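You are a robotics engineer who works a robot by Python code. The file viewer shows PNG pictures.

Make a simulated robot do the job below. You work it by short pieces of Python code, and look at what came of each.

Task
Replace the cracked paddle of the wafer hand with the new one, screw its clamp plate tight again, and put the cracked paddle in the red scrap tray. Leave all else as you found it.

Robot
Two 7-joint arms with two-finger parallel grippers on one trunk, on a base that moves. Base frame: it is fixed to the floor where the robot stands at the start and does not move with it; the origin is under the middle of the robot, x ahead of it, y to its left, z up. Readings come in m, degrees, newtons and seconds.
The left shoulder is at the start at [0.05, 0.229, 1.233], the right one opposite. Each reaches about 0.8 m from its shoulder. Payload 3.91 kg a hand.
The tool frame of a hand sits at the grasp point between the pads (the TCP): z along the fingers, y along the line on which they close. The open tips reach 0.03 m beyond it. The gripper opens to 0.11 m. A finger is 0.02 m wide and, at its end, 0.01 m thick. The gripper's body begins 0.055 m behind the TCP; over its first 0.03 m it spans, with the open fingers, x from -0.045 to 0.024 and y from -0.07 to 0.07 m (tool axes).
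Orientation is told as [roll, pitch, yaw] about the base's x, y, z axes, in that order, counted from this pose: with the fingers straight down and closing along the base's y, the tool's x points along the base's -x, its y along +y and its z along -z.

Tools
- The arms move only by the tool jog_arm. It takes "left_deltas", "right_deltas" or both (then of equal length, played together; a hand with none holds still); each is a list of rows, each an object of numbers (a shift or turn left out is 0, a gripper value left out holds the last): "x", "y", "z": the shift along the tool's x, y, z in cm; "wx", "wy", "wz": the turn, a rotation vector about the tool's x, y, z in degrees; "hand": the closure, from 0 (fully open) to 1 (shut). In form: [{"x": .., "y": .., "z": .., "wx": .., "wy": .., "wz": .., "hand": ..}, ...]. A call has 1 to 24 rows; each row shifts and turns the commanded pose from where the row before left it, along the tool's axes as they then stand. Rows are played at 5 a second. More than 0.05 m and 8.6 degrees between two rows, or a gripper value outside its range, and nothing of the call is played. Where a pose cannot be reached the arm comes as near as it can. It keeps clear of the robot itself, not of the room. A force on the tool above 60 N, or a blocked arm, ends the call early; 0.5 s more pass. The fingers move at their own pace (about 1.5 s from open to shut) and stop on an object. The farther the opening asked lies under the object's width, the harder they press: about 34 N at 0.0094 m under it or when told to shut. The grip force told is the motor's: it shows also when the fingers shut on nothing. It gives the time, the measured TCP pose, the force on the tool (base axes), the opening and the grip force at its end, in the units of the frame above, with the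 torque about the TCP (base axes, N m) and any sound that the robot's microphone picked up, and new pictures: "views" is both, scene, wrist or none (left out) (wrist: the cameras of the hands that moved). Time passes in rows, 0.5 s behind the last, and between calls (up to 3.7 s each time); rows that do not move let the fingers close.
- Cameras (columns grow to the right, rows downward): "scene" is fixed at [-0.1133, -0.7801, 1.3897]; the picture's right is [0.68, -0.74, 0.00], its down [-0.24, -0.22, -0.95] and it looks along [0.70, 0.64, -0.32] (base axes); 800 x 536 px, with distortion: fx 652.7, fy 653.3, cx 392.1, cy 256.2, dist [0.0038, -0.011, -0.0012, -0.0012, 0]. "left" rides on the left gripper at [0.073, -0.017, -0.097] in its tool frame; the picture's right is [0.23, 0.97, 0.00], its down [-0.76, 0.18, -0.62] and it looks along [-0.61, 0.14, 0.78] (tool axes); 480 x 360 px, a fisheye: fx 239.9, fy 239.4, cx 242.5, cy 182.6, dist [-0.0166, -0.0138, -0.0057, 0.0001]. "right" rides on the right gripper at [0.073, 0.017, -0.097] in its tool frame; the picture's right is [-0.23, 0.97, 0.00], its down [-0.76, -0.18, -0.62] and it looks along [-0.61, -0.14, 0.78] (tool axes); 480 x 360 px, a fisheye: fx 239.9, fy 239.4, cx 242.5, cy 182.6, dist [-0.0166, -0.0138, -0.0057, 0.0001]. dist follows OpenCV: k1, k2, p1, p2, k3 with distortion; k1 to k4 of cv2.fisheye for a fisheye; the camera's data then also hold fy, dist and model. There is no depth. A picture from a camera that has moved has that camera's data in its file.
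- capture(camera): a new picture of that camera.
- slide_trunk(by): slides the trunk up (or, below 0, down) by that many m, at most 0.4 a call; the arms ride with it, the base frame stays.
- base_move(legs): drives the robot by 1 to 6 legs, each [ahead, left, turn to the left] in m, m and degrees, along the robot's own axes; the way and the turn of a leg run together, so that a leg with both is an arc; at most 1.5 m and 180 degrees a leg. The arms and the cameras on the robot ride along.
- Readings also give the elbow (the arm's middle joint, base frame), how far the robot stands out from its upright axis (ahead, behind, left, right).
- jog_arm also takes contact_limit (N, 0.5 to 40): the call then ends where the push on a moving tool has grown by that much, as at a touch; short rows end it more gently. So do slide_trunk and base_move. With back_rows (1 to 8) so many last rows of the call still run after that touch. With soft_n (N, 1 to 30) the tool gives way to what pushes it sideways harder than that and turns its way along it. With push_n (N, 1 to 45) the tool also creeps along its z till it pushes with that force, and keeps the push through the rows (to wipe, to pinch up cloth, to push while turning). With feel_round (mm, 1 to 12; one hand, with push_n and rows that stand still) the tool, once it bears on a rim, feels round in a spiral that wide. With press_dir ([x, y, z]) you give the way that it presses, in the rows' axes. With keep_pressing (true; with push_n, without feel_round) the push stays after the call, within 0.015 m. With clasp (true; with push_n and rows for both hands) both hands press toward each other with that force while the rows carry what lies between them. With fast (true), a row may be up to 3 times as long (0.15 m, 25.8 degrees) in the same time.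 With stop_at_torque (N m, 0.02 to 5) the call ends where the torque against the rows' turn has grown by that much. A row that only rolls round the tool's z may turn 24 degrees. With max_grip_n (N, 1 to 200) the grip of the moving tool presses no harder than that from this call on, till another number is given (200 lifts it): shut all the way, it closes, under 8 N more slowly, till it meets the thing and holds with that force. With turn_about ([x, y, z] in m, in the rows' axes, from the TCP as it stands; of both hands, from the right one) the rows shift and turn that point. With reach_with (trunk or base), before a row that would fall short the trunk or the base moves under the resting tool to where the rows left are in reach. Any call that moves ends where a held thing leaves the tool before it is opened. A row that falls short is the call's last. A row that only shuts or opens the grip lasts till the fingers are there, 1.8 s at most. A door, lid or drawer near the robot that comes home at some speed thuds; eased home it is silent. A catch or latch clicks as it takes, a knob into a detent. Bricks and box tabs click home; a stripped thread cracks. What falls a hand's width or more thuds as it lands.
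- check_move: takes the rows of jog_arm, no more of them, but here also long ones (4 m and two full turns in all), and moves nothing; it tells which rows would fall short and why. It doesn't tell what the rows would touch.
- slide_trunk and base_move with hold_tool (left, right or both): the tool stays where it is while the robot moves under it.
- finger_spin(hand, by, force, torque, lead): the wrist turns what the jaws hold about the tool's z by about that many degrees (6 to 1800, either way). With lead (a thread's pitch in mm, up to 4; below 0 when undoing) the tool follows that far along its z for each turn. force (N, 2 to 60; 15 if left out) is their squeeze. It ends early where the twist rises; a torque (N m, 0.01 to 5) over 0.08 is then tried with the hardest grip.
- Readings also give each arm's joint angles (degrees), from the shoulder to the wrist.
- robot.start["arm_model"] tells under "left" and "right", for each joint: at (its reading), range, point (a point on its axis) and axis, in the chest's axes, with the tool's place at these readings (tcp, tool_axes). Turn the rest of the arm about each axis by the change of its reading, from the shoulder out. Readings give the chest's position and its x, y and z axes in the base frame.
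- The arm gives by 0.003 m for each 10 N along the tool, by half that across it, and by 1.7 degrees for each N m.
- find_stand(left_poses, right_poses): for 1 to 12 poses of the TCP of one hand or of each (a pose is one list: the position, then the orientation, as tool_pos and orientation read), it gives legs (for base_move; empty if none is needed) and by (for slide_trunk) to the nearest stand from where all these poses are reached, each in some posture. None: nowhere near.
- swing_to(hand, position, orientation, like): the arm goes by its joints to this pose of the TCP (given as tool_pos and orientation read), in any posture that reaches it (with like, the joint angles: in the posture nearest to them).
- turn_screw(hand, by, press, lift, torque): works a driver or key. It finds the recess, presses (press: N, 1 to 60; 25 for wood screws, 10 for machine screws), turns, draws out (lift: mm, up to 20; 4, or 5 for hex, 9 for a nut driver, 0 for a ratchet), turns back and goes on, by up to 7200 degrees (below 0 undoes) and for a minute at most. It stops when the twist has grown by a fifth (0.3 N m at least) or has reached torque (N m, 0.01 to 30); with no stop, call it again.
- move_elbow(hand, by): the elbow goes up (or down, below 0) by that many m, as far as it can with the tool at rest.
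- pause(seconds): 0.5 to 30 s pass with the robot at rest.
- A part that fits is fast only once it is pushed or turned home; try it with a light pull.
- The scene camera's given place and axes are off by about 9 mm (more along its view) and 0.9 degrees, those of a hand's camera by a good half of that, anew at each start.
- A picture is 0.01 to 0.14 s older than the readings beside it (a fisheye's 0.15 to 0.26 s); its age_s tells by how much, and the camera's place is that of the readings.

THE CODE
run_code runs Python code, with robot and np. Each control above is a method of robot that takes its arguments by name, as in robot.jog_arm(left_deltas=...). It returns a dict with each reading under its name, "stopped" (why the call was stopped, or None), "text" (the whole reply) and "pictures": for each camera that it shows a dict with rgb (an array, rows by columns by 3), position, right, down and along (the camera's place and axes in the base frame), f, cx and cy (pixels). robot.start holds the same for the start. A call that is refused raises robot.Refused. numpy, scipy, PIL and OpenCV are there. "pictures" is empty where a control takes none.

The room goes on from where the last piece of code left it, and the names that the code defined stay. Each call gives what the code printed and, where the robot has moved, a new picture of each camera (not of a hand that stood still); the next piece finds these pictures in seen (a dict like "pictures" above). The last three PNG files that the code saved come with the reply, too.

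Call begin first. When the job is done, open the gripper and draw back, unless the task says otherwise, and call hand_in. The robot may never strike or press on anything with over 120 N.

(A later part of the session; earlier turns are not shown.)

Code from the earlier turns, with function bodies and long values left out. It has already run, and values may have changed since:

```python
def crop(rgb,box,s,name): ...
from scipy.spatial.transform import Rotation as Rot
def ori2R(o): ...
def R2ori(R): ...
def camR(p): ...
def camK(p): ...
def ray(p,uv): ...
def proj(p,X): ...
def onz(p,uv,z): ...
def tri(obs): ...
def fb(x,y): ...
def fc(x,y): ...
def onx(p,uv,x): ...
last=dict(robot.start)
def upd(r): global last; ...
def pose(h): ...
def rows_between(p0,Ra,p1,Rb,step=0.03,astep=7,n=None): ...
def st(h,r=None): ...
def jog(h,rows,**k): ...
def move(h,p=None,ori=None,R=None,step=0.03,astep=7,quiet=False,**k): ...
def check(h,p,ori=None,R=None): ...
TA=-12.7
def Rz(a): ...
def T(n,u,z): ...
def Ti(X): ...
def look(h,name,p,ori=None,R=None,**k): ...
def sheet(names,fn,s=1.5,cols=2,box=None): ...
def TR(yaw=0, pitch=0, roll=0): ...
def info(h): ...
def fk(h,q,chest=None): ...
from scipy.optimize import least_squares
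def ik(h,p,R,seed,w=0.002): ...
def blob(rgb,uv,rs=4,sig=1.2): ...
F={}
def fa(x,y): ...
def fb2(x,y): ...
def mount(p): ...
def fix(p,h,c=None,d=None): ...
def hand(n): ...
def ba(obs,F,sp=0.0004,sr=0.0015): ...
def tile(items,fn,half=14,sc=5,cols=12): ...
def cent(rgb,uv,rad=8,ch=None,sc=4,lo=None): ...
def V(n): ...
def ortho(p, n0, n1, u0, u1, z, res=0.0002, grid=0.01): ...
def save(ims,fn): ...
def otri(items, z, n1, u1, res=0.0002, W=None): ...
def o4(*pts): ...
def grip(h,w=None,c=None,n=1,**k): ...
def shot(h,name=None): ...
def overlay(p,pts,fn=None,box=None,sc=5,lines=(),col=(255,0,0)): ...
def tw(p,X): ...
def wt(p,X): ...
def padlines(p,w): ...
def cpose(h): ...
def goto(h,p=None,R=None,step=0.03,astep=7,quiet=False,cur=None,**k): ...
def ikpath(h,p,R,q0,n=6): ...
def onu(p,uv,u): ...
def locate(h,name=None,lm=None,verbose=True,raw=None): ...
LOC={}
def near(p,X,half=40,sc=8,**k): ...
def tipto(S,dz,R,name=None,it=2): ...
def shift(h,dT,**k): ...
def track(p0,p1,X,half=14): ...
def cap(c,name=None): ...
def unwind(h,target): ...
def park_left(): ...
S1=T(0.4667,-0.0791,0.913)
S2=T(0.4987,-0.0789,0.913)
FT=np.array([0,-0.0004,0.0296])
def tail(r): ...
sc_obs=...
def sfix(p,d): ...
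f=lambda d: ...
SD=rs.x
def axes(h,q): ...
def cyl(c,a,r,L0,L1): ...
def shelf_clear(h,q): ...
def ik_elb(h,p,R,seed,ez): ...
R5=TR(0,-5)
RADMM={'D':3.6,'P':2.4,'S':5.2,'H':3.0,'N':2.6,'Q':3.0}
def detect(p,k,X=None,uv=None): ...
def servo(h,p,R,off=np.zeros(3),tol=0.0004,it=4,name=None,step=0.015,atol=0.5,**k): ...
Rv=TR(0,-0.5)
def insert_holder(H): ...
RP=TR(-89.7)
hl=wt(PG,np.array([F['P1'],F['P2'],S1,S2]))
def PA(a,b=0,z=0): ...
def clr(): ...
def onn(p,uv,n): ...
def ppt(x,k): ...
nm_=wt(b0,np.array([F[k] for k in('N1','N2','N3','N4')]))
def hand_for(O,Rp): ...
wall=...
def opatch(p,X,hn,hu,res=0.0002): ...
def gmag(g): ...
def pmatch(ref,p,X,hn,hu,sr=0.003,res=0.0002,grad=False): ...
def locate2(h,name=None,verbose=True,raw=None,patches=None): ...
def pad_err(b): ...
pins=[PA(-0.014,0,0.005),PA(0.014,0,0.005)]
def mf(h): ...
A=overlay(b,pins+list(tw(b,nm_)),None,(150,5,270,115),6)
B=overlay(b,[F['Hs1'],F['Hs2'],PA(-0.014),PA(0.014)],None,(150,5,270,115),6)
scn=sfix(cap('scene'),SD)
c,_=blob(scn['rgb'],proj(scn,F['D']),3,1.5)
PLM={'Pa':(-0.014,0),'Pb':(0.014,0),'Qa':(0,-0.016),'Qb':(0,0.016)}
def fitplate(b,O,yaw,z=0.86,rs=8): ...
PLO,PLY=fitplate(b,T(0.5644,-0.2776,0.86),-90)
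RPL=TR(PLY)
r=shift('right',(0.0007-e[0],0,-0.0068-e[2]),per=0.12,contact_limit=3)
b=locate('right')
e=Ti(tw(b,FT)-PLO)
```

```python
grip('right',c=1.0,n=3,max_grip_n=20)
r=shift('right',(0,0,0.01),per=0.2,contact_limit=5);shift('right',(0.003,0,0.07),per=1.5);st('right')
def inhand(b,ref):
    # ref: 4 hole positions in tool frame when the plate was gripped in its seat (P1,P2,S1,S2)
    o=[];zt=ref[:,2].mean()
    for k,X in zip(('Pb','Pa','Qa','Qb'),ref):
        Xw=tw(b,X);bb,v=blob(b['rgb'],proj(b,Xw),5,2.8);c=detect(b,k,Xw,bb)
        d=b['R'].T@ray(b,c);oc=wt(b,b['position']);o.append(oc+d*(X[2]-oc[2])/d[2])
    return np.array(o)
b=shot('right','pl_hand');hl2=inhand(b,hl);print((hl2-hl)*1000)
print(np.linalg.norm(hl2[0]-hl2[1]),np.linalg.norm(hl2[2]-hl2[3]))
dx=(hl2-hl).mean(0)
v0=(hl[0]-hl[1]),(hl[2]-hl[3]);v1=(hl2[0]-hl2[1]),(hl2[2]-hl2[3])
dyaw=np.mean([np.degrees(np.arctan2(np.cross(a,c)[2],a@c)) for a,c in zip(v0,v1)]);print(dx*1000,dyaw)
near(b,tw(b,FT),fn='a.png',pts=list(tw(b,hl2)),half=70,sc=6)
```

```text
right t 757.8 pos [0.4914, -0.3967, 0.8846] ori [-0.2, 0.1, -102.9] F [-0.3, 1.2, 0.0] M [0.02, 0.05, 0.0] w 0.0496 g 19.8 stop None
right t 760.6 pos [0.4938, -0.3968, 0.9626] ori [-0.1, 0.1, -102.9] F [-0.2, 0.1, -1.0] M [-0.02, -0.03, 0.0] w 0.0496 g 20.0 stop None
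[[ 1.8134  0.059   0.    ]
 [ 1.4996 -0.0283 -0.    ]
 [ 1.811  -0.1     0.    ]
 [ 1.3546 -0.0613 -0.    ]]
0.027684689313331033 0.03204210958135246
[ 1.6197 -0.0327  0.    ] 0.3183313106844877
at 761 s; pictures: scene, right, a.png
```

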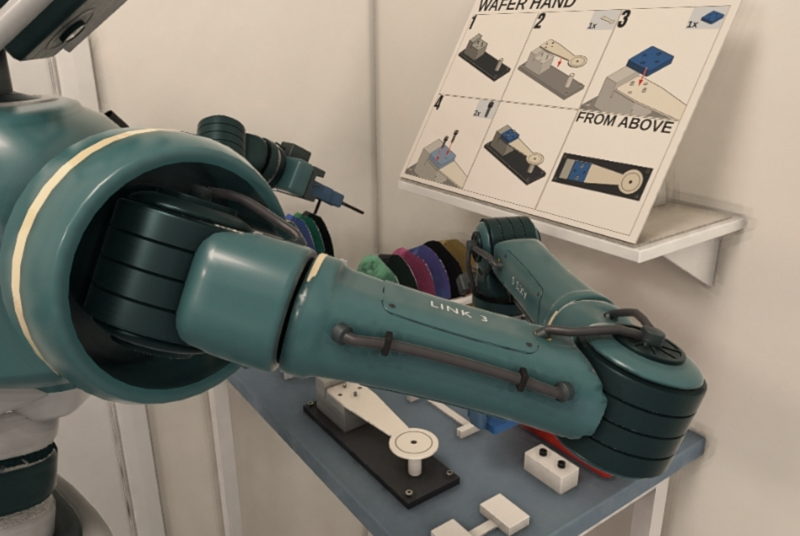

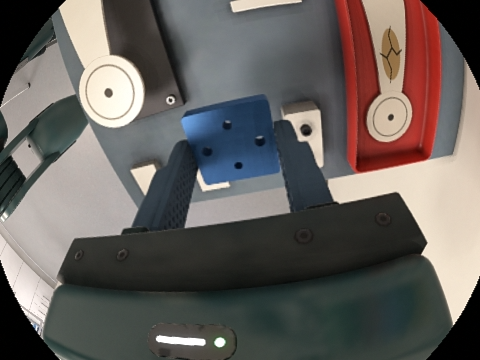

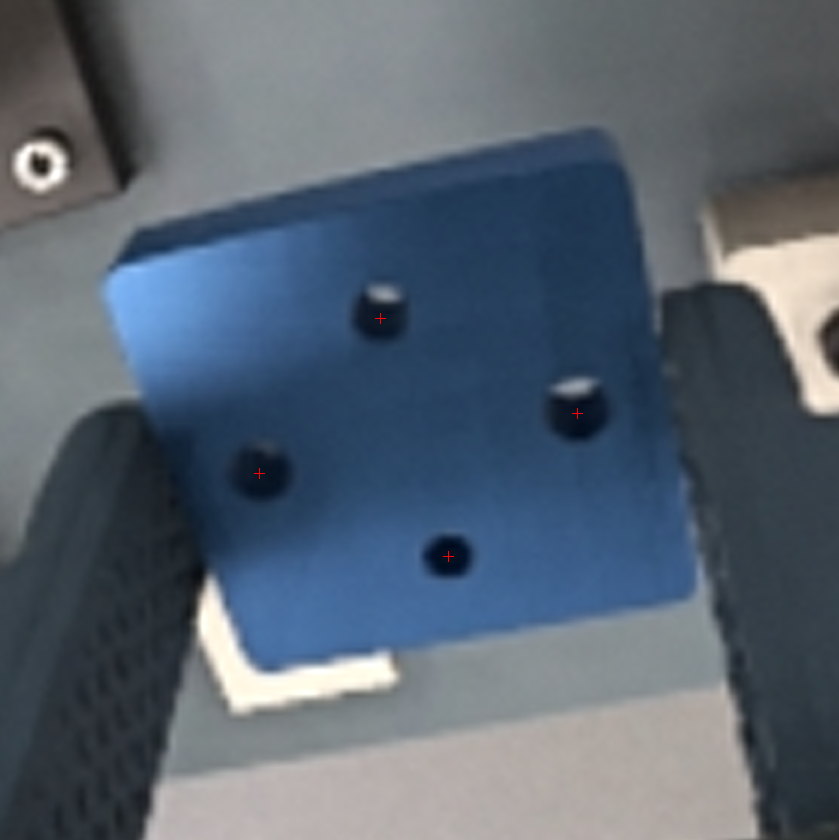

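```python
cO=hl.mean(0)+[0.0018,0,0];print(cO)
PC2=(F['P1']+F['P2']+S1+S2)/4;print(Ti(PC2))
move('right',T(0.50,-0.13,0.975),R=RP,step=0.02)
move('right',PC2+[0,0,0.028]-RP@cO,R=RP,step=0.012);info('right')
LM=['B3','B4']
PATCH2={'barRn':(LOC['plate_up'],T(0.587,-0.194,0.862),0.008,0.011),'barRf':(LOC['plate_up'],T(0.637,-0.194,0.862),0.008,0.011),'barLn':(LOC['plate_up'],T(0.585,-0.084,0.862),0.005,0.010),
 'wallN':(LOC['plate_grip'],PA(-0.049,-0.0265,0.0097),0.005,0.008)}
def pl_err(b):
    e=Ti(tw(b,cO)-PC2); ea=Ti(Rot.from_matrix(b['R']@RP.T).as_rotvec(degrees=True))
    print('  plate off (n,u,z) mm',np.round(e*1000,2),'deg',np.round(ea,2)); return e,ea
b=locate2('right',patches=PATCH2);e,ea=pl_err(b)
goto('right',PC2+[0,0,0.013]-RP@cO,RP,step=0.003,cur=(b['tcp'],b['R']),quiet=True,contact_limit=3);st('right')
b=locate2('right',patches=PATCH2);e,ea=pl_err(b)
overlay(b,[F['B3'],F['B4']],'a.png',(150,10,330,200),5,[wall])
```

```text
[ 0.0014 -0.0003  0.0228]
[ 0.4827 -0.079   0.913 ]
right t 763.5 pos [0.459, -0.2372, 0.9762] ori [-0.1, 0.1, -102.3] F [-0.3, -0.1, -0.6] M [-0.01, -0.02, 0.02] w 0.0496 g 20.6 stop None
right t 764.9 pos [0.4531, -0.1832, 0.9631] ori [-0.1, 0.1, -102.3] F [-0.6, -0.1, 0.5] M [0.0, 0.0, 0.02] w 0.0496 g 20.2 stop None
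   q [65.5, 18.2, -76.5, 102.2, -111.7, 99.6, 1.7] elbow(T) [ 0.4753 -0.3746  1.1087] chest z 1.2305
  loc2 corr [ 0.2 -0.4 -0.3] {'B3': (0.3, None), 'B4': (0.3, None), 'barRn': (0.1, 0.99), 'barRf': (0.1, 0.98), 'barLn': (0.2, 0.98), 'wallN': (0.2, 0.99)}
  plate off (n,u,z) mm [ 0.31  0.9  27.06] deg [-0.11 -0.27 -0.07]
right t 766.9 pos [0.4535, -0.1853, 0.9478] ori [-0.1, 0.1, -102.5] F [0.6, -0.3, -0.9] M [-0.02, -0.04, -0.03] w 0.0496 g 20.3 stop None
  loc2 corr [ 0.1 -0.4 -0.3] {'B3': (0.1, None), 'B4': (0.1, None), 'barRn': (0.2, 0.99), 'barRf': (0.0, 0.99), 'barLn': (0.3, 0.99), 'wallN': (0.1, 0.99)}
  plate off (n,u,z) mm [ 0.02 -0.37 13.07] deg [ 0.13  0.09 -0.02]
at 768 s; pictures: scene, right, a.png
```

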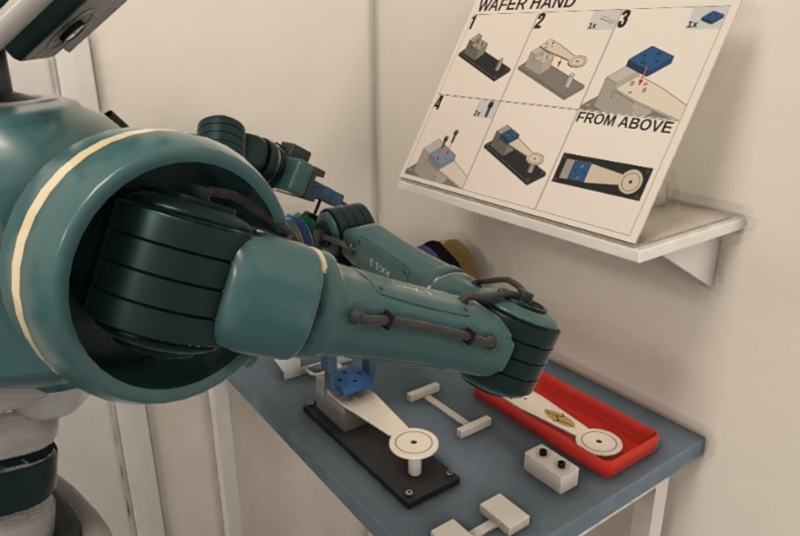

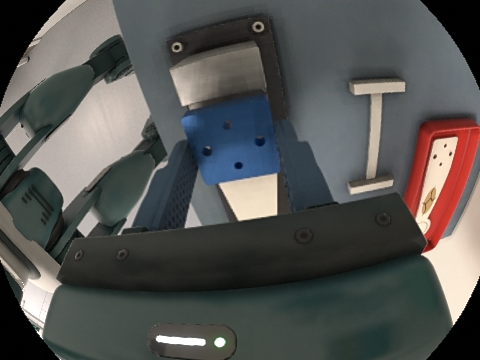

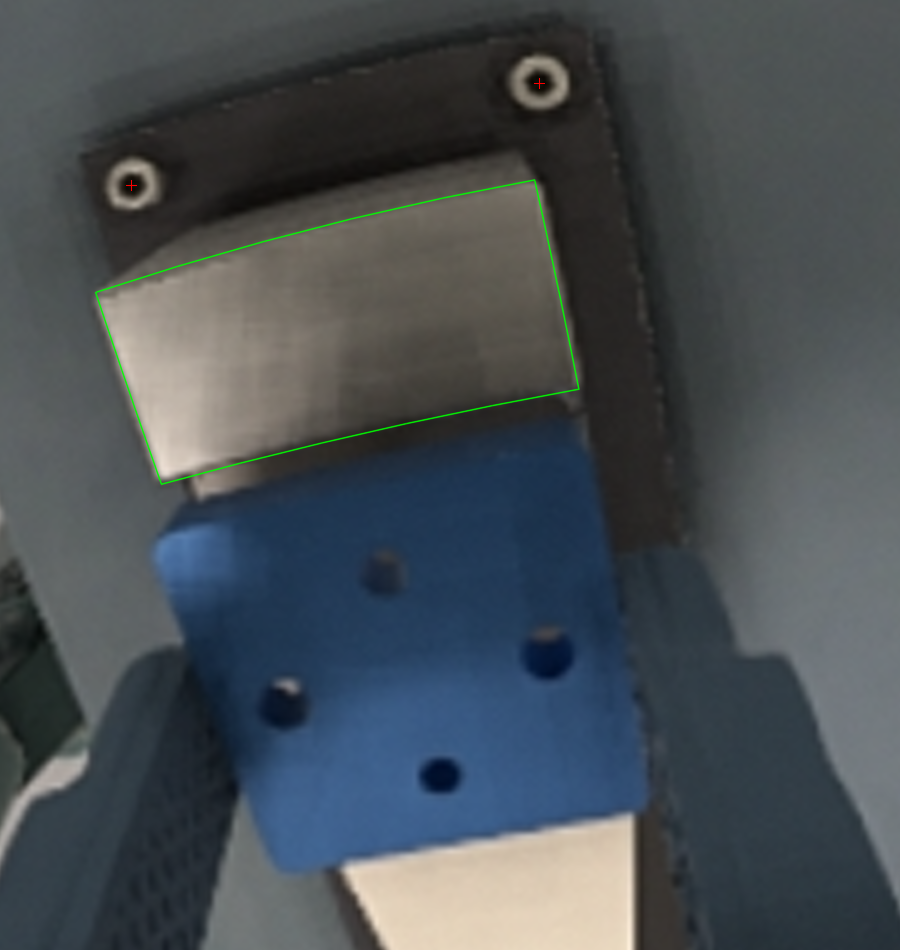

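```python
corr=-0.7*e[:2]
for i in range(7):
    dz=min(0.003,e[2]+0.001)
    r=shift('right',(corr[0],corr[1],-dz),per=0.05,contact_limit=3.5);f=mf('right')
    b=locate2('right',verbose=False,patches=PATCH2);e,ea=pl_err(b);corr=-0.5*e[:2]
    if r['stopped']: print(r['stopped']);break
    if e[2]<-0.0003: break
overlay(b,[F['P1'],F['P2'],S1,S2],'a.png',(150,10,330,200),5,[wall])
```

```text
mean F (n,u,z) [-0.14  0.15 -0.77] M [0.0, 0.03, 0.0]
  plate off (n,u,z) mm [ 0.53  0.16 10.36] deg [ 0.11  0.12 -0.01]
  mean F (n,u,z) [-0.22 -0.02 -0.6 ] M [0.0, -0.01, -0.01]
  plate off (n,u,z) mm [ 0.04 -0.66  7.26] deg [ 0.11  0.08 -0.02]
  mean F (n,u,z) [-0.85  0.12 -0.1 ] M [0.02, -0.02, 0.02]
  plate off (n,u,z) mm [ 0.26 -0.24  4.7 ] deg [ 0.19  0.14 -0.  ]
  mean F (n,u,z) [-0.09  0.05 -0.4 ] M [-0.02, 0.0, 0.02]
  plate off (n,u,z) mm [ 0.12 -0.23  1.91] deg [ 0.11  0.12 -0.07]
  mean F (n,u,z) [-0.34  0.03  0.19] M [0.04, 0.03, 0.02]
  plate off (n,u,z) mm [-0.11 -0.02 -0.07] deg [ 0.15  0.16 -0.04]
stopped in row 7 (right hand): the force on the tool changed by as much as was asked; the commanded pose now lies on the row's line, as far along as the tool got
at 782 s; pictures: scene, right, a.png
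```

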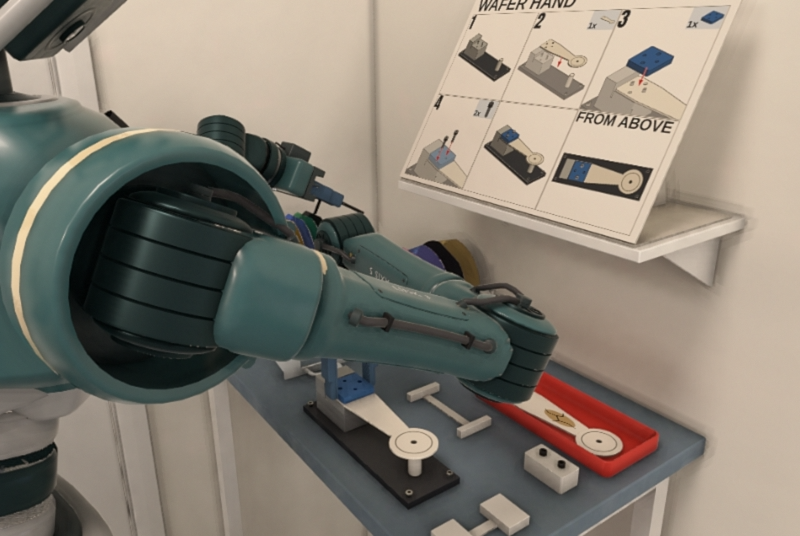

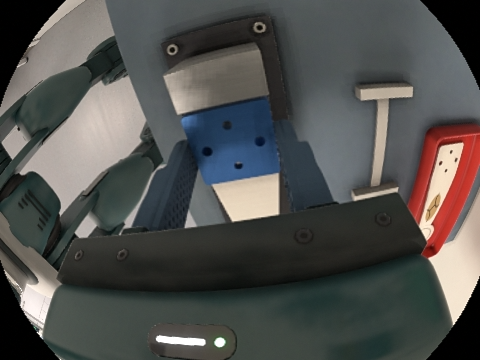

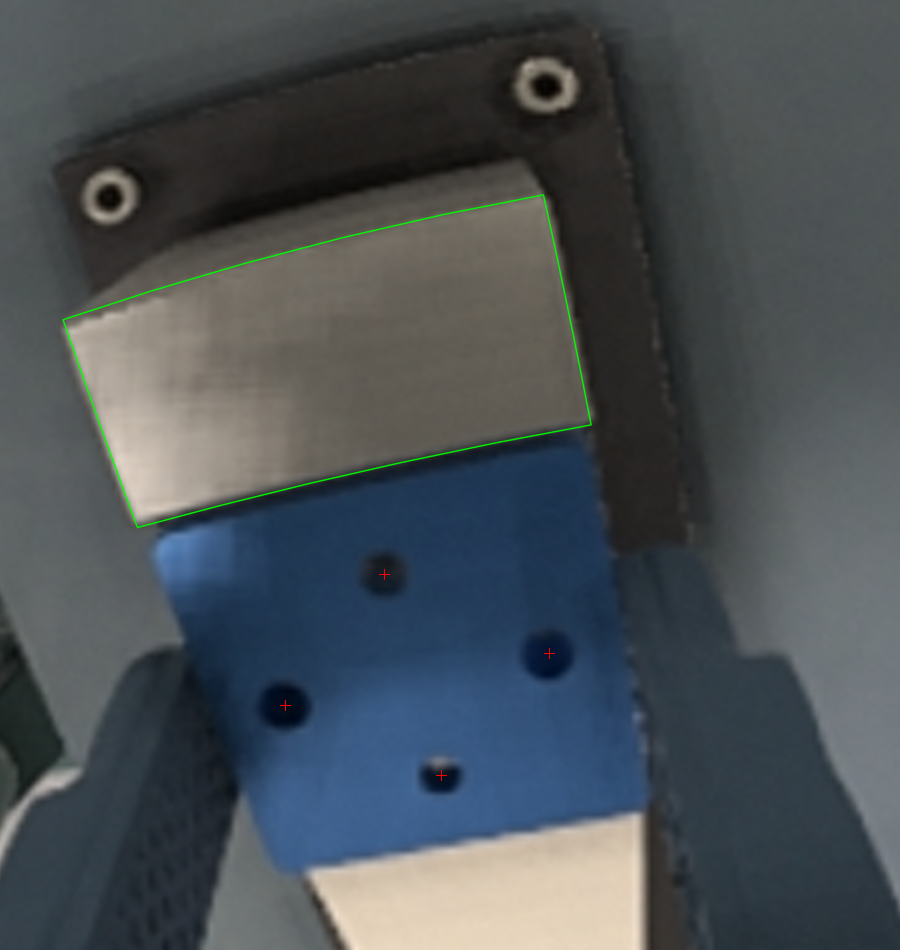

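```python
r=grip('right',0.062,n=2);tail(r)
shift('right',(0,0,0.015),per=0.4);shift('right',(0,0,0.02))
LM=['B3','B4','P1','P2','Q1','Q2','D']
locate('right','plate_back')
grip('right',0.018)
move('right',T(0.53,-0.2,0.975),R=TR(-40))
move('right',T(0.565,-0.30,0.95),R=TR(0,-3));info('right')
move('right',F['H2']+T(-0.03,0,0.012)-TR(0,-2)@FT,R=TR(0,-2),step=0.015);clr()
q=LOC['h2done']; c=cent(q['rgb'],proj(q,F['H2']+[0,0,0.003]),15); F['Dg']=onz(q,c,F['H2'][2]+0.003); print(Ti(F['Dg']-F['H2'])*1000)
move('right',F['H2']+T(0,0,0.011)-Rv@FT,R=Rv,step=0.008,contact_limit=3);clr()
RADMM['D']=3.6
def head(b,X,name=''):
    bb,v=blob(b['rgb'],proj(b,X),6,4.5); c=cent(b['rgb'],bb,15)
    return onz(b,c,X[2])
b=shot('right');hx=head(b,F['H2']+[0,0,0.0033]);print('head vs fingers',Ti(hx-tw(b,FT))*1000,'vs map',Ti(hx-F['H2'])*1000)
near(b,hx,fn='a.png',pts=[hx,tw(b,FT)],half=60,sc=7,lines=padlines(b,last['right_width']))
```

```text
right t 782.5 pos [0.4524, -0.1843, 0.9347] ori [-0.1, 0.2, -102.5] F [-0.4, -0.8, 0.1] M [-0.02, 0.01, -0.02] w 0.0618 g 0.0 stop None
chest axes: [[1.0, -0.0015, 0.0], [0.0015, 1.0, 0.0], [0.0, 0.0, 1.0]]
  loc right T [ 0.4829 -0.0805  0.9709] ori [ -0.17   0.19 -89.74] corr mm [-0.1 -0.4  0. ] lm {'B3': 0.1, 'B4': 0.0, 'P1': 0.1, 'P2': 0.2, 'Q1': 0.4, 'Q2': 0.2}
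right t 787.2 pos [0.4534, -0.1848, 0.9708] ori [-0.2, 0.2, -102.5] F [0.9, 0.3, 0.8] M [-0.02, 0.0, 0.0] w 0.0184 g 0.0 stop None
right t 789.3 pos [0.4714, -0.3101, 0.975] ori [0.1, -0.2, -52.3] F [0.0, 0.9, -0.6] M [0.0, -0.01, 0.03] w 0.0184 g 0.0 stop None
right t 791.0 pos [0.4867, -0.4196, 0.949] ori [0.0, -2.9, -12.8] F [0.7, -0.2, 0.3] M [-0.05, -0.02, 0.0] w 0.0184 g 0.0 stop None
   q [68.1, 56.8, -79.8, 109.9, -106.6, 85.0, -114.7] elbow(T) [ 0.4136 -0.5642  1.1659] chest z 1.2305
right t 792.0 pos [0.5102, -0.4292, 0.9154] ori [-0.2, -2.0, -12.8] F [-0.1, 0.2, -0.5] M [0.0, -0.01, 0.0] w 0.0184 g 0.1 stop None
   shelf clearance mm 29.6 FT z 0.8858
[1.3379 0.0414 3.    ]
right t 793.7 pos [0.5409, -0.439, 0.9145] ori [0.2, -0.3, -12.8] F [0.1, -1.1, -0.8] M [0.02, -0.01, 0.01] w 0.0184 g 0.0 stop None
   shelf clearance mm 9.8 FT z 0.8849
head vs fingers [ 1.2408  0.4091 -8.4279] vs map [-0.2671  0.0795  3.3   ]
at 794 s; pictures: scene, right, a.png
```

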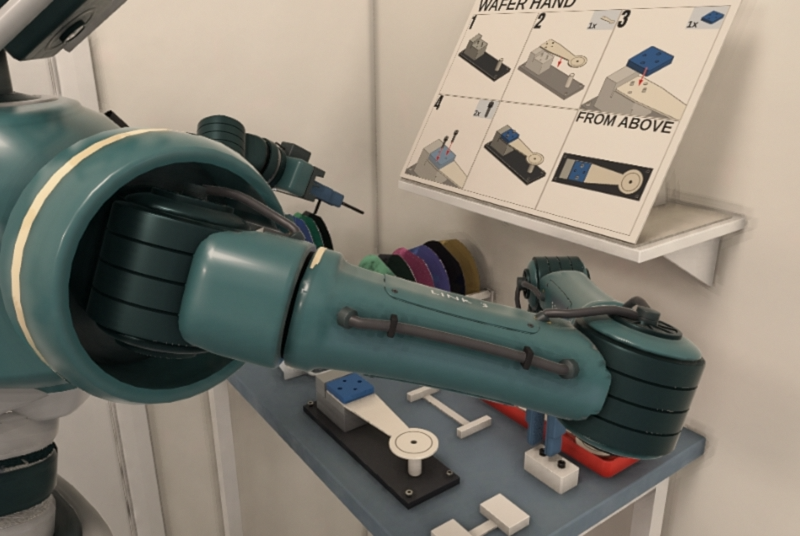

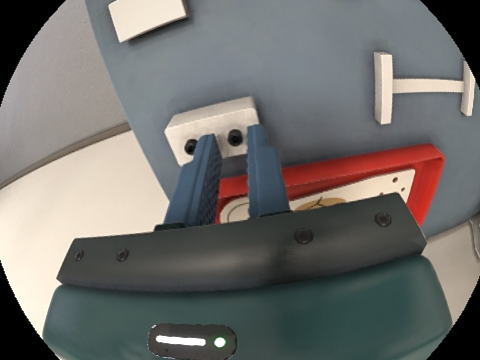

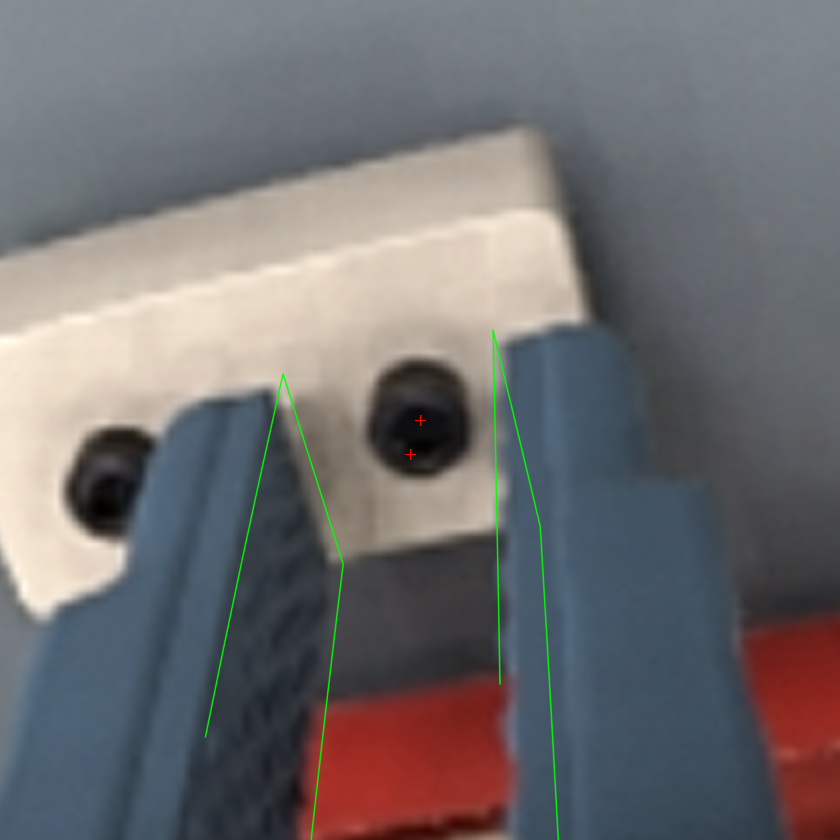

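```python
def pick_screw(H,b,hx):
    e=Ti(hx-tw(b,FT))
    r=shift('right',(e[0]*0.8,e[1]*0.8,-0.007),per=0.2,contact_limit=3)
    if not r['stopped']: r=jog('right',[dict(z=0.05)]*14,contact_limit=2.5)
    st('right')
    b=shot('right');zt=tw(b,FT)[2];print('tip z',zt)
    if not r['stopped'] or abs(zt-H[2])>0.002: return False
    hx=head(b,np.r_[H[:2],zt+0.0033]);e=Ti(hx-tw(b,FT));print('head vs fingers',e*1000)
    shift('right',(e[0]*0.6,e[1]*0.6,0.0009))
    grip('right',0.013);grip('right',c=1.0,n=3,max_grip_n=20)
    if not(0.007<last['right_width']<0.0105): return False
    r=shift('right',(0,0,0.0135),per=0.15,contact_limit=5);st('right');clr()
    if r['stopped']: return False
    p,R=pose('right');tipw=p+R@(FT+[0,0,0.018])
    r=move('right',tipw+[0,0,0.002]-R5@(FT+[0,0,0.018]),R=R5,astep=0.8,contact_limit=5);clr()
    r=shift('right',(0,0,0.0055),per=0.15,contact_limit=5);st('right');clr()
    return not r['stopped']
ok=pick_screw(F['H2'],b,hx);print(ok)
b=shot('right','sc3');print(Ti(tw(b,FT)-F['H2'])*1000)
near(b,tw(b,FT+[0,0,0.01]),fn='a.png',pts=[tw(b,FT+[0,0,z]) for z in(-0.005,0,0.01,0.02)],half=35,sc=12)
crop(cap('scene')['rgb'],(500,400,600,500),8,'b.png')
```

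```text
right t 798.1 pos [0.5417, -0.4385, 0.9031] ori [0.2, -0.3, -12.8] F [-0.8, -0.4, 0.3] M [0.01, 0.03, 0.02] w 0.0184 g 0.0 stop stopped in row 10 (right hand): the force on the tool changed by as much as was asked; the commanded pose now lies on the row's line, as far along as the tool got
tip z 0.8748548761693439
head vs fingers [0.3085 0.5328 3.3   ]
right t 800.0 pos [0.542, -0.4384, 0.9049] ori [0.2, -0.3, -12.8] F [0.1, -0.3, -0.1] M [0.0, -0.01, 0.0] w 0.0134 g 0.0 stop None
right t 801.4 pos [0.542, -0.4384, 0.9048] ori [0.2, -0.3, -12.8] F [-0.8, 0.3, -0.2] M [-0.02, -0.05, 0.02] w 0.0086 g 19.7 stop None
right t 803.8 pos [0.5426, -0.4391, 0.9172] ori [0.2, -0.3, -12.8] F [0.2, 0.0, 0.2] M [0.03, -0.01, -0.02] w 0.0086 g 19.9 stop None
   shelf clearance mm 7.3 FT z 0.8876
right t 805.4 pos [0.5388, -0.4373, 0.9195] ori [0.0, -5.0, -12.8] F [-0.6, 0.7, -0.6] M [0.06, 0.04, 0.01] w 0.0086 g 19.6 stop None
   shelf clearance mm 11.6 FT z 0.8899
right t 806.6 pos [0.5373, -0.4383, 0.9248] ori [0.0, -5.0, -12.8] F [-0.5, -0.9, 0.2] M [0.01, 0.0, 0.0] w 0.0086 g 19.6 stop None
   shelf clearance mm 7.5 FT z 0.8952
True
[-0.2365  0.0681 21.1211]
at 807 s; pictures: scene, right, a.png, b.png
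```

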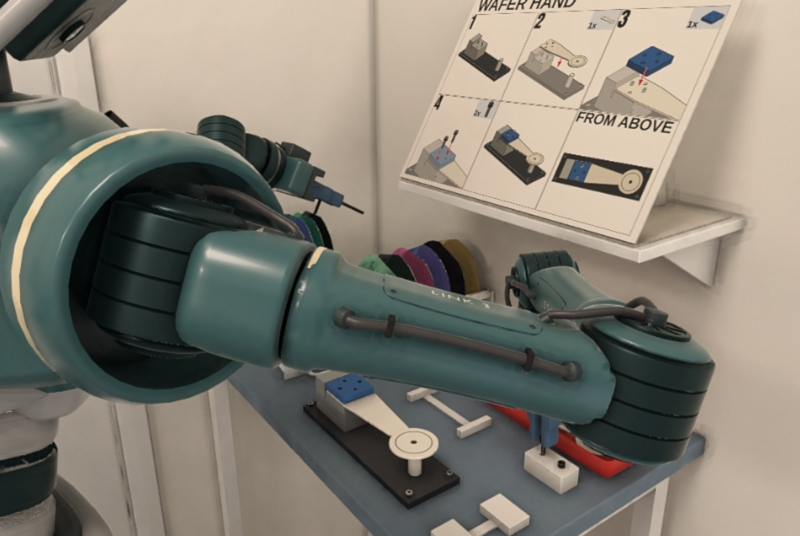

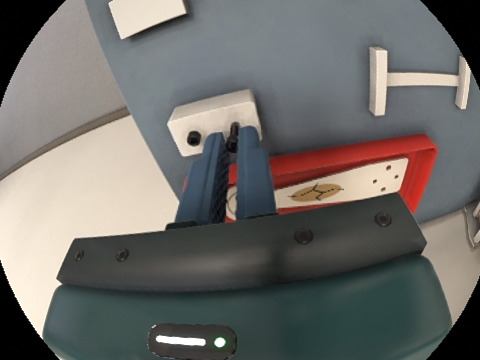

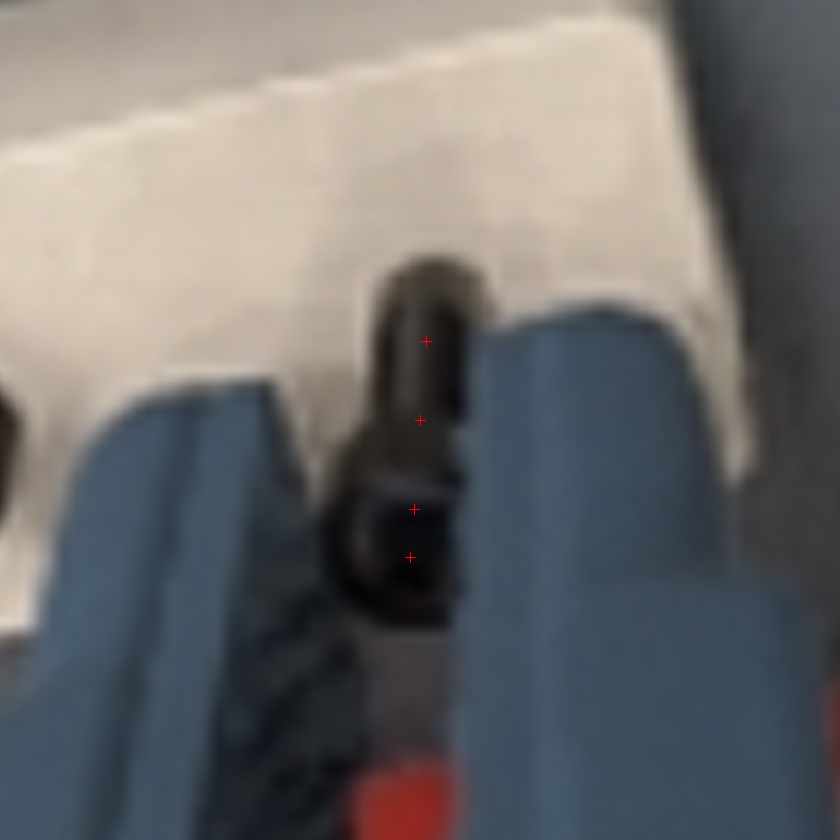

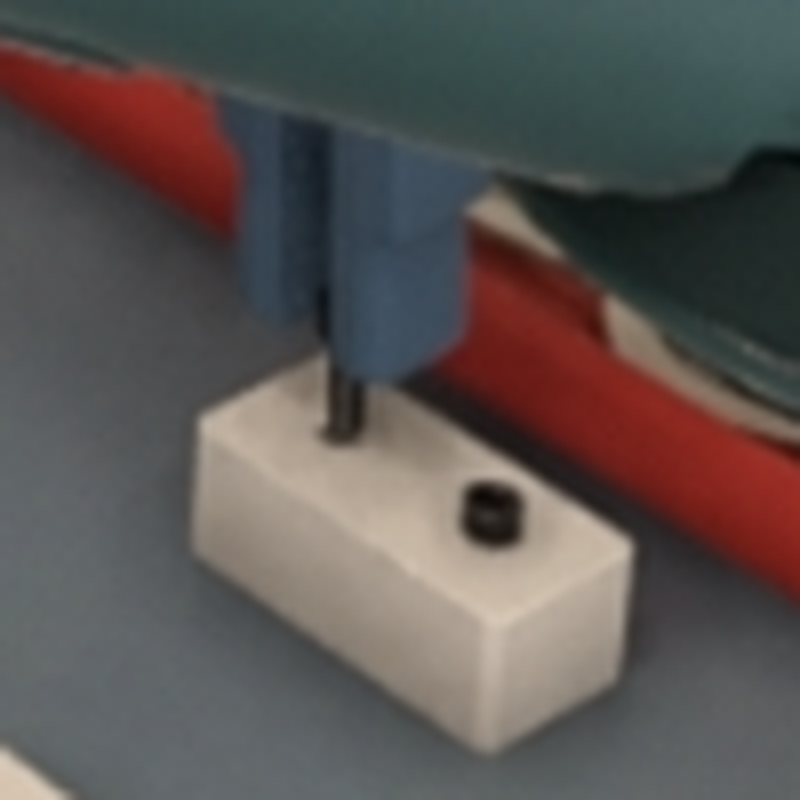

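```python
def leave_holder():
    p,R=pose('right');off=FT+[0,0,0.02];tipw=p+R@off;R8=TR(0,-8)
    r=move('right',tipw+[0,0,0.0015]-R8@off,R=R8,astep=0.8,contact_limit=4);clr()
    r=shift('right',(0,0,0.0025),per=0.15,contact_limit=4);clr()
    r=shift('right',(-0.02,0,0.001),per=0.2,contact_limit=2.5);st('right')
    if r['stopped']: return False
    shift('right',(-0.03,0,0.005),per=1);shift('right',(-0.01,0,0.05))
    return True
if leave_holder():
    move('right',T(0.54,-0.18,0.985),R=TR(0))
    move('right',S2+[0,0,0.035]-TR(0)@FT,R=TR(0));info('right')
LM=['D','B1','B2','B3','B4','P1','P2','Q1']
b=locate('right','sc4');print(Ti(tw(b,FT)-S2)*1000)
scn=sfix(cap('scene'),SD)
A=near(b,tw(b,FT+[0,0,0.01]),pts=[tw(b,FT+[0,0,z]) for z in(-0.005,0,0.01,0.02)],half=35,sc=12)
B=near(scn,tw(b,FT+[0,0,0.01]),pts=[tw(b,FT+[0,0,z]) for z in(-0.005,0,0.01,0.02)]+[S2],half=35,sc=12)
save([A,B],'a.png')
```

```text
right t 808.4 pos [0.5354, -0.4382, 0.9261] ori [0.1, -8.1, -12.8] F [-0.1, -0.1, 0.2] M [0.03, 0.0, 0.0] w 0.0086 g 19.7 stop None
   shelf clearance mm 18.2 FT z 0.8965
   shelf clearance mm 16.7 FT z 0.8998
right t 812.0 pos [0.5157, -0.4343, 0.9282] ori [0.1, -8.0, -12.8] F [0.8, 0.4, -0.3] M [0.02, -0.02, 0.01] w 0.0086 g 20.0 stop None
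right t 815.6 pos [0.4862, -0.2939, 0.9849] ori [0.0, -0.2, -12.4] F [0.5, -0.5, 0.0] M [0.06, 0.0, -0.02] w 0.0086 g 18.9 stop None
right t 816.8 pos [0.4718, -0.1866, 0.9762] ori [-0.1, 0.0, -12.6] F [0.3, 0.1, 0.2] M [0.01, -0.03, 0.0] w 0.0086 g 19.6 stop None
   q [72.2, 19.0, -80.7, 99.3, -106.0, 95.8, -89.5] elbow(T) [ 0.4858 -0.3782  1.1416] chest z 1.2305
  loc right T [ 0.5011 -0.0788  0.9769] ori [0.19 0.03 0.22] corr mm [ 0.1  0.1 -0.7] lm {'D': 0.3, 'B1': 0.1, 'B3': 0.1, 'B4': 0.4, 'P1': 0.2, 'P2': 0.1, 'Q1': 0.1}
[ 2.3392 -0.2417 34.3375]
at 817 s; pictures: scene, right, a.png
```

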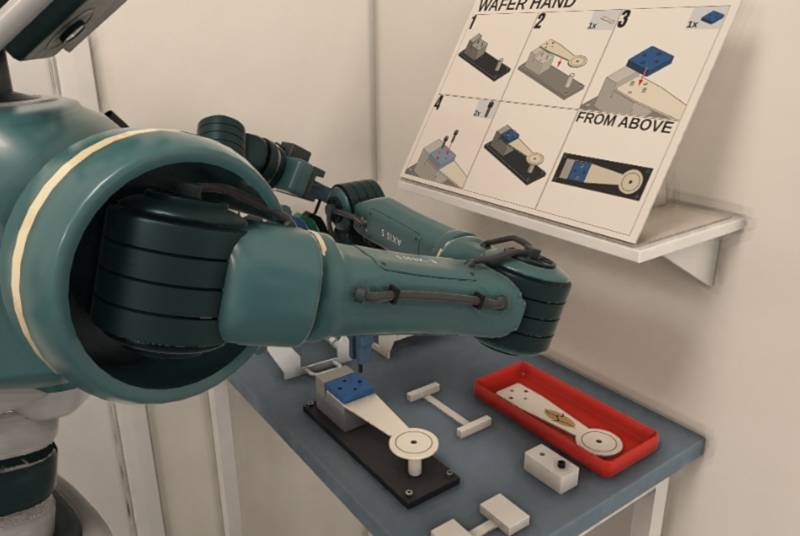

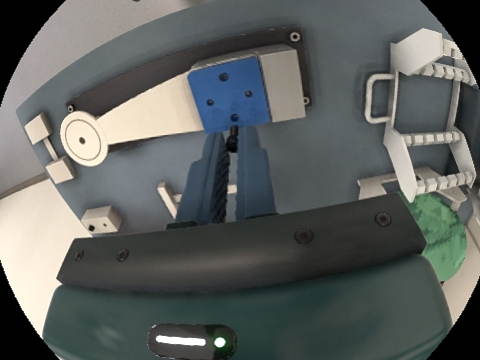

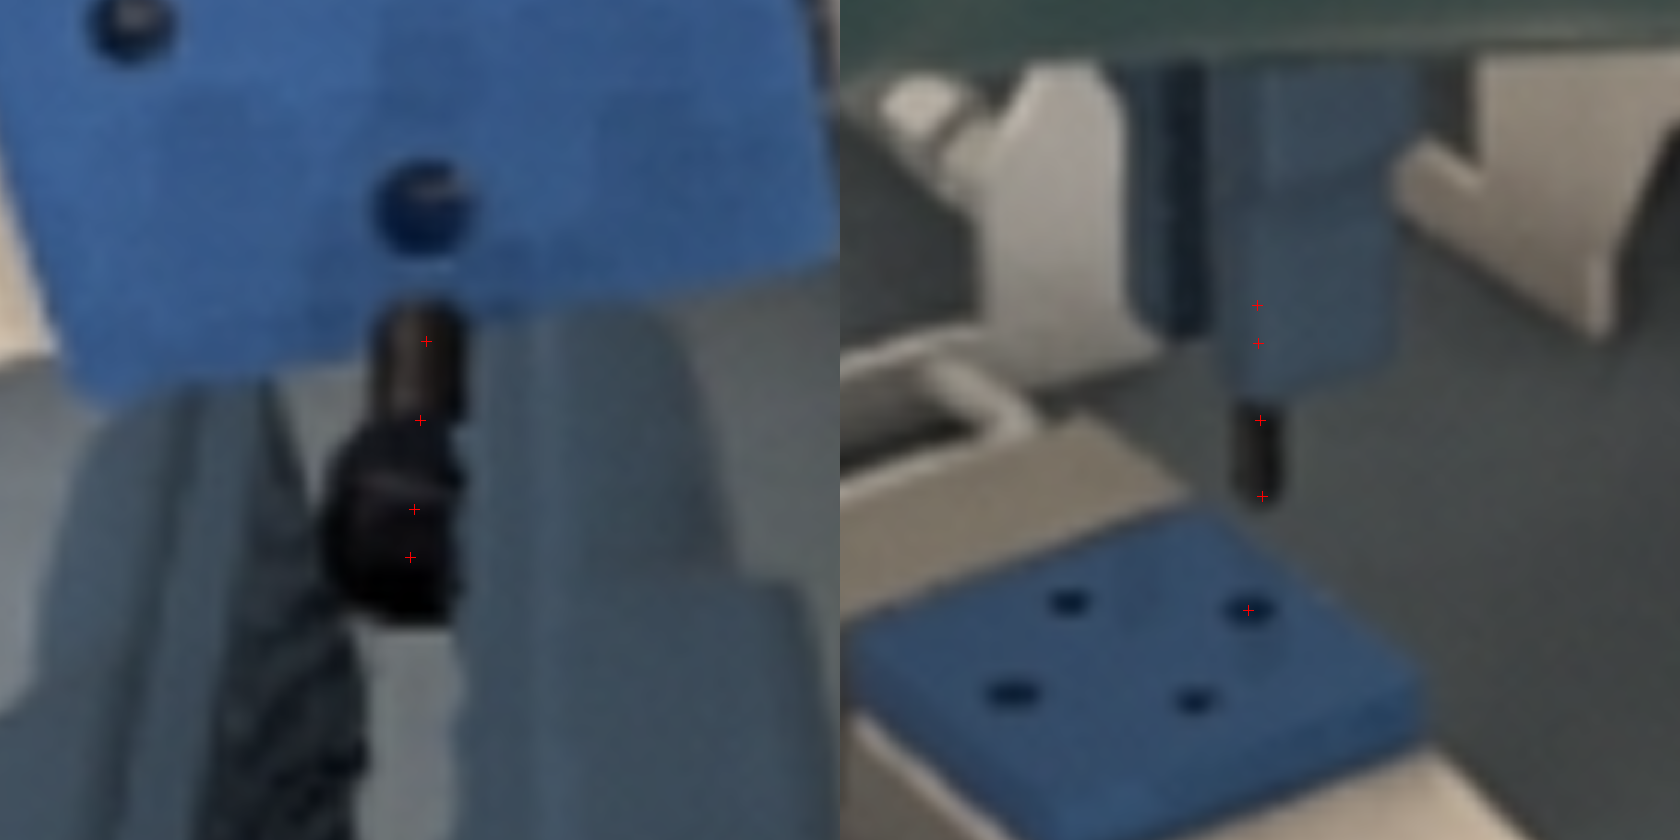

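```python
SCT=FT+[0.0004,-0.0002,0.020]
def put_screw(S):
    b=servo('right',S+[0,0,0.004],TR(0),SCT,tol=0.0006,it=3,step=0.005)
    e=Ti(tw(b,SCT)-S)
    for i in range(8):
        r=shift('right',(-e[0]*0.6,-e[1]*0.6,-0.003),per=0.05,contact_limit=3);f=mf('right')
        b=locate('right',verbose=False);e=Ti(tw(b,SCT)-S);print('tip',np.round(e*1000,2))
        if r['stopped']: print(r['stopped']);break
    return b
b=put_screw(S2)
near(b,tw(b,FT+[0,0,0.01]),fn='a.png',pts=[tw(b,FT+[0,0,z]) for z in(-0.005,0,0.01,0.02)]+[S2],half=35,sc=12)
```

```text
it 0 [ 1.94 -0.36 10.36] [0.19 0.03 0.22] ['D', 'B1', 'B3', 'B4', 'P1', 'P2', 'Q1']
   it 1 [-0.58  0.06  0.92] [0.17 0.07 0.27] ['D', 'B1', 'B3', 'B4', 'P1', 'P2', 'Q1']
right t 818.8 pos [0.469, -0.1847, 0.9665] ori [0.2, 0.1, -12.5] F [-0.7, 0.2, -1.1] M [-0.03, -0.01, -0.01] w 0.0086 g 19.8 stop None
  mean F (n,u,z) [ 0.14  0.2  -0.24] M [-0.01, 0.01, 0.02]
tip [-0.49  0.13  1.68]
  mean F (n,u,z) [0.11 0.21 0.  ] M [0.02, -0.01, -0.04]
tip [-0.46  0.14 -1.19]
  mean F (n,u,z) [ 0.22  0.47 -0.06] M [0.0, -0.01, 0.05]
tip [-0.51 -0.16 -2.94]
  mean F (n,u,z) [ 0.53 -0.59  0.06] M [0.0, -0.05, -0.04]
tip [-0.38  0.5  -6.78]
  mean F (n,u,z) [ 0.03 -0.41 -0.13] M [-0.01, 0.01, 0.02]
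tip [-0.33  0.48 -8.71]
  mean F (n,u,z) [ 0.78 -0.27 -0.08] M [-0.02, 0.0, 0.0]
tip [ -0.6   -0.13 -11.77]
  mean F (n,u,z) [-0.12 -0.06  0.29] M [0.02, -0.01, 0.04]
tip [ -0.26  -0.2  -13.55]
stopped in row 8 (right hand): the force on the tool changed by as much as was asked; the commanded pose now lies on the row's line, as far along as the tool got
at 839 s; pictures: scene, right, a.png
```

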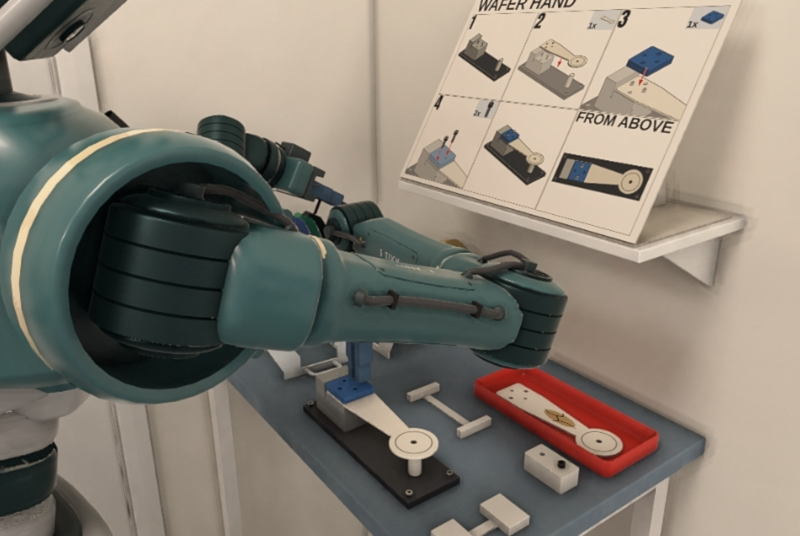

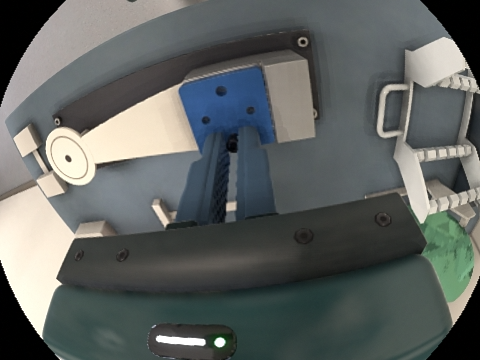

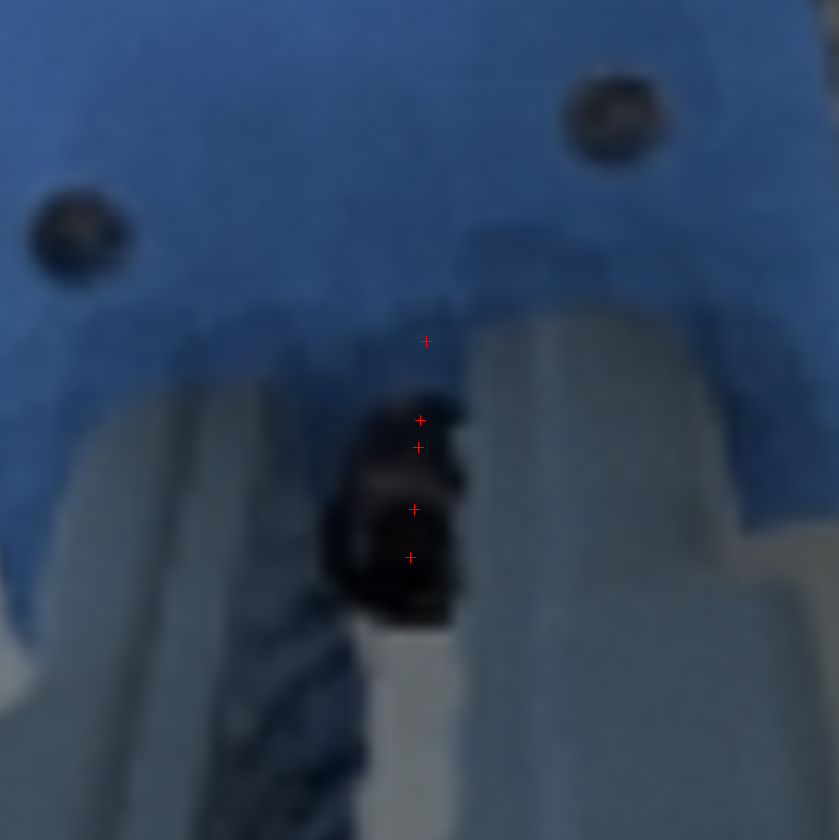

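```python
r=upd(robot.finger_spin(hand='right',by=900,force=15,torque=0.06,lead=0.8));st('right');info('right');tail(r)
b=locate('right');print('tip',Ti(tw(b,FT)-S2)*1000)
scn=sfix(cap('scene'),SD)
A=near(b,S2,pts=[tw(b,FT),S2+[0,0,0.005],S2+[0,0,0.010]],half=35,sc=12)
B=near(scn,S2,pts=[S2+[0,0,0.005],S2+[0,0,0.010],S2],half=35,sc=12)
save([A,B],'a.png')
```

```text
right t 883.7 pos [0.4692, -0.186, 0.9468] ori [-0.7, 0.3, 167.1] F [-1.2, 0.4, 0.0] M [0.01, -0.01, 0.0] w 0.016 g 0.0 stop None
   q [63.4, 18.3, -75.6, 99.1, -114.5, 98.1, 88.5] elbow(T) [ 0.472  -0.3799  1.1007] chest z 1.2305
fingers rolled: 900.0
strokes: 6
  loc right T [ 0.499  -0.0794  0.9477] ori [ -0.71   0.27 179.95] corr mm [-0.2 -0.5  0.3] lm {'D': 0.1, 'B2': 0.0, 'B4': 0.1}
tip [0.4106 0.313  5.0834]
at 884 s; pictures: scene, right, a.png
```

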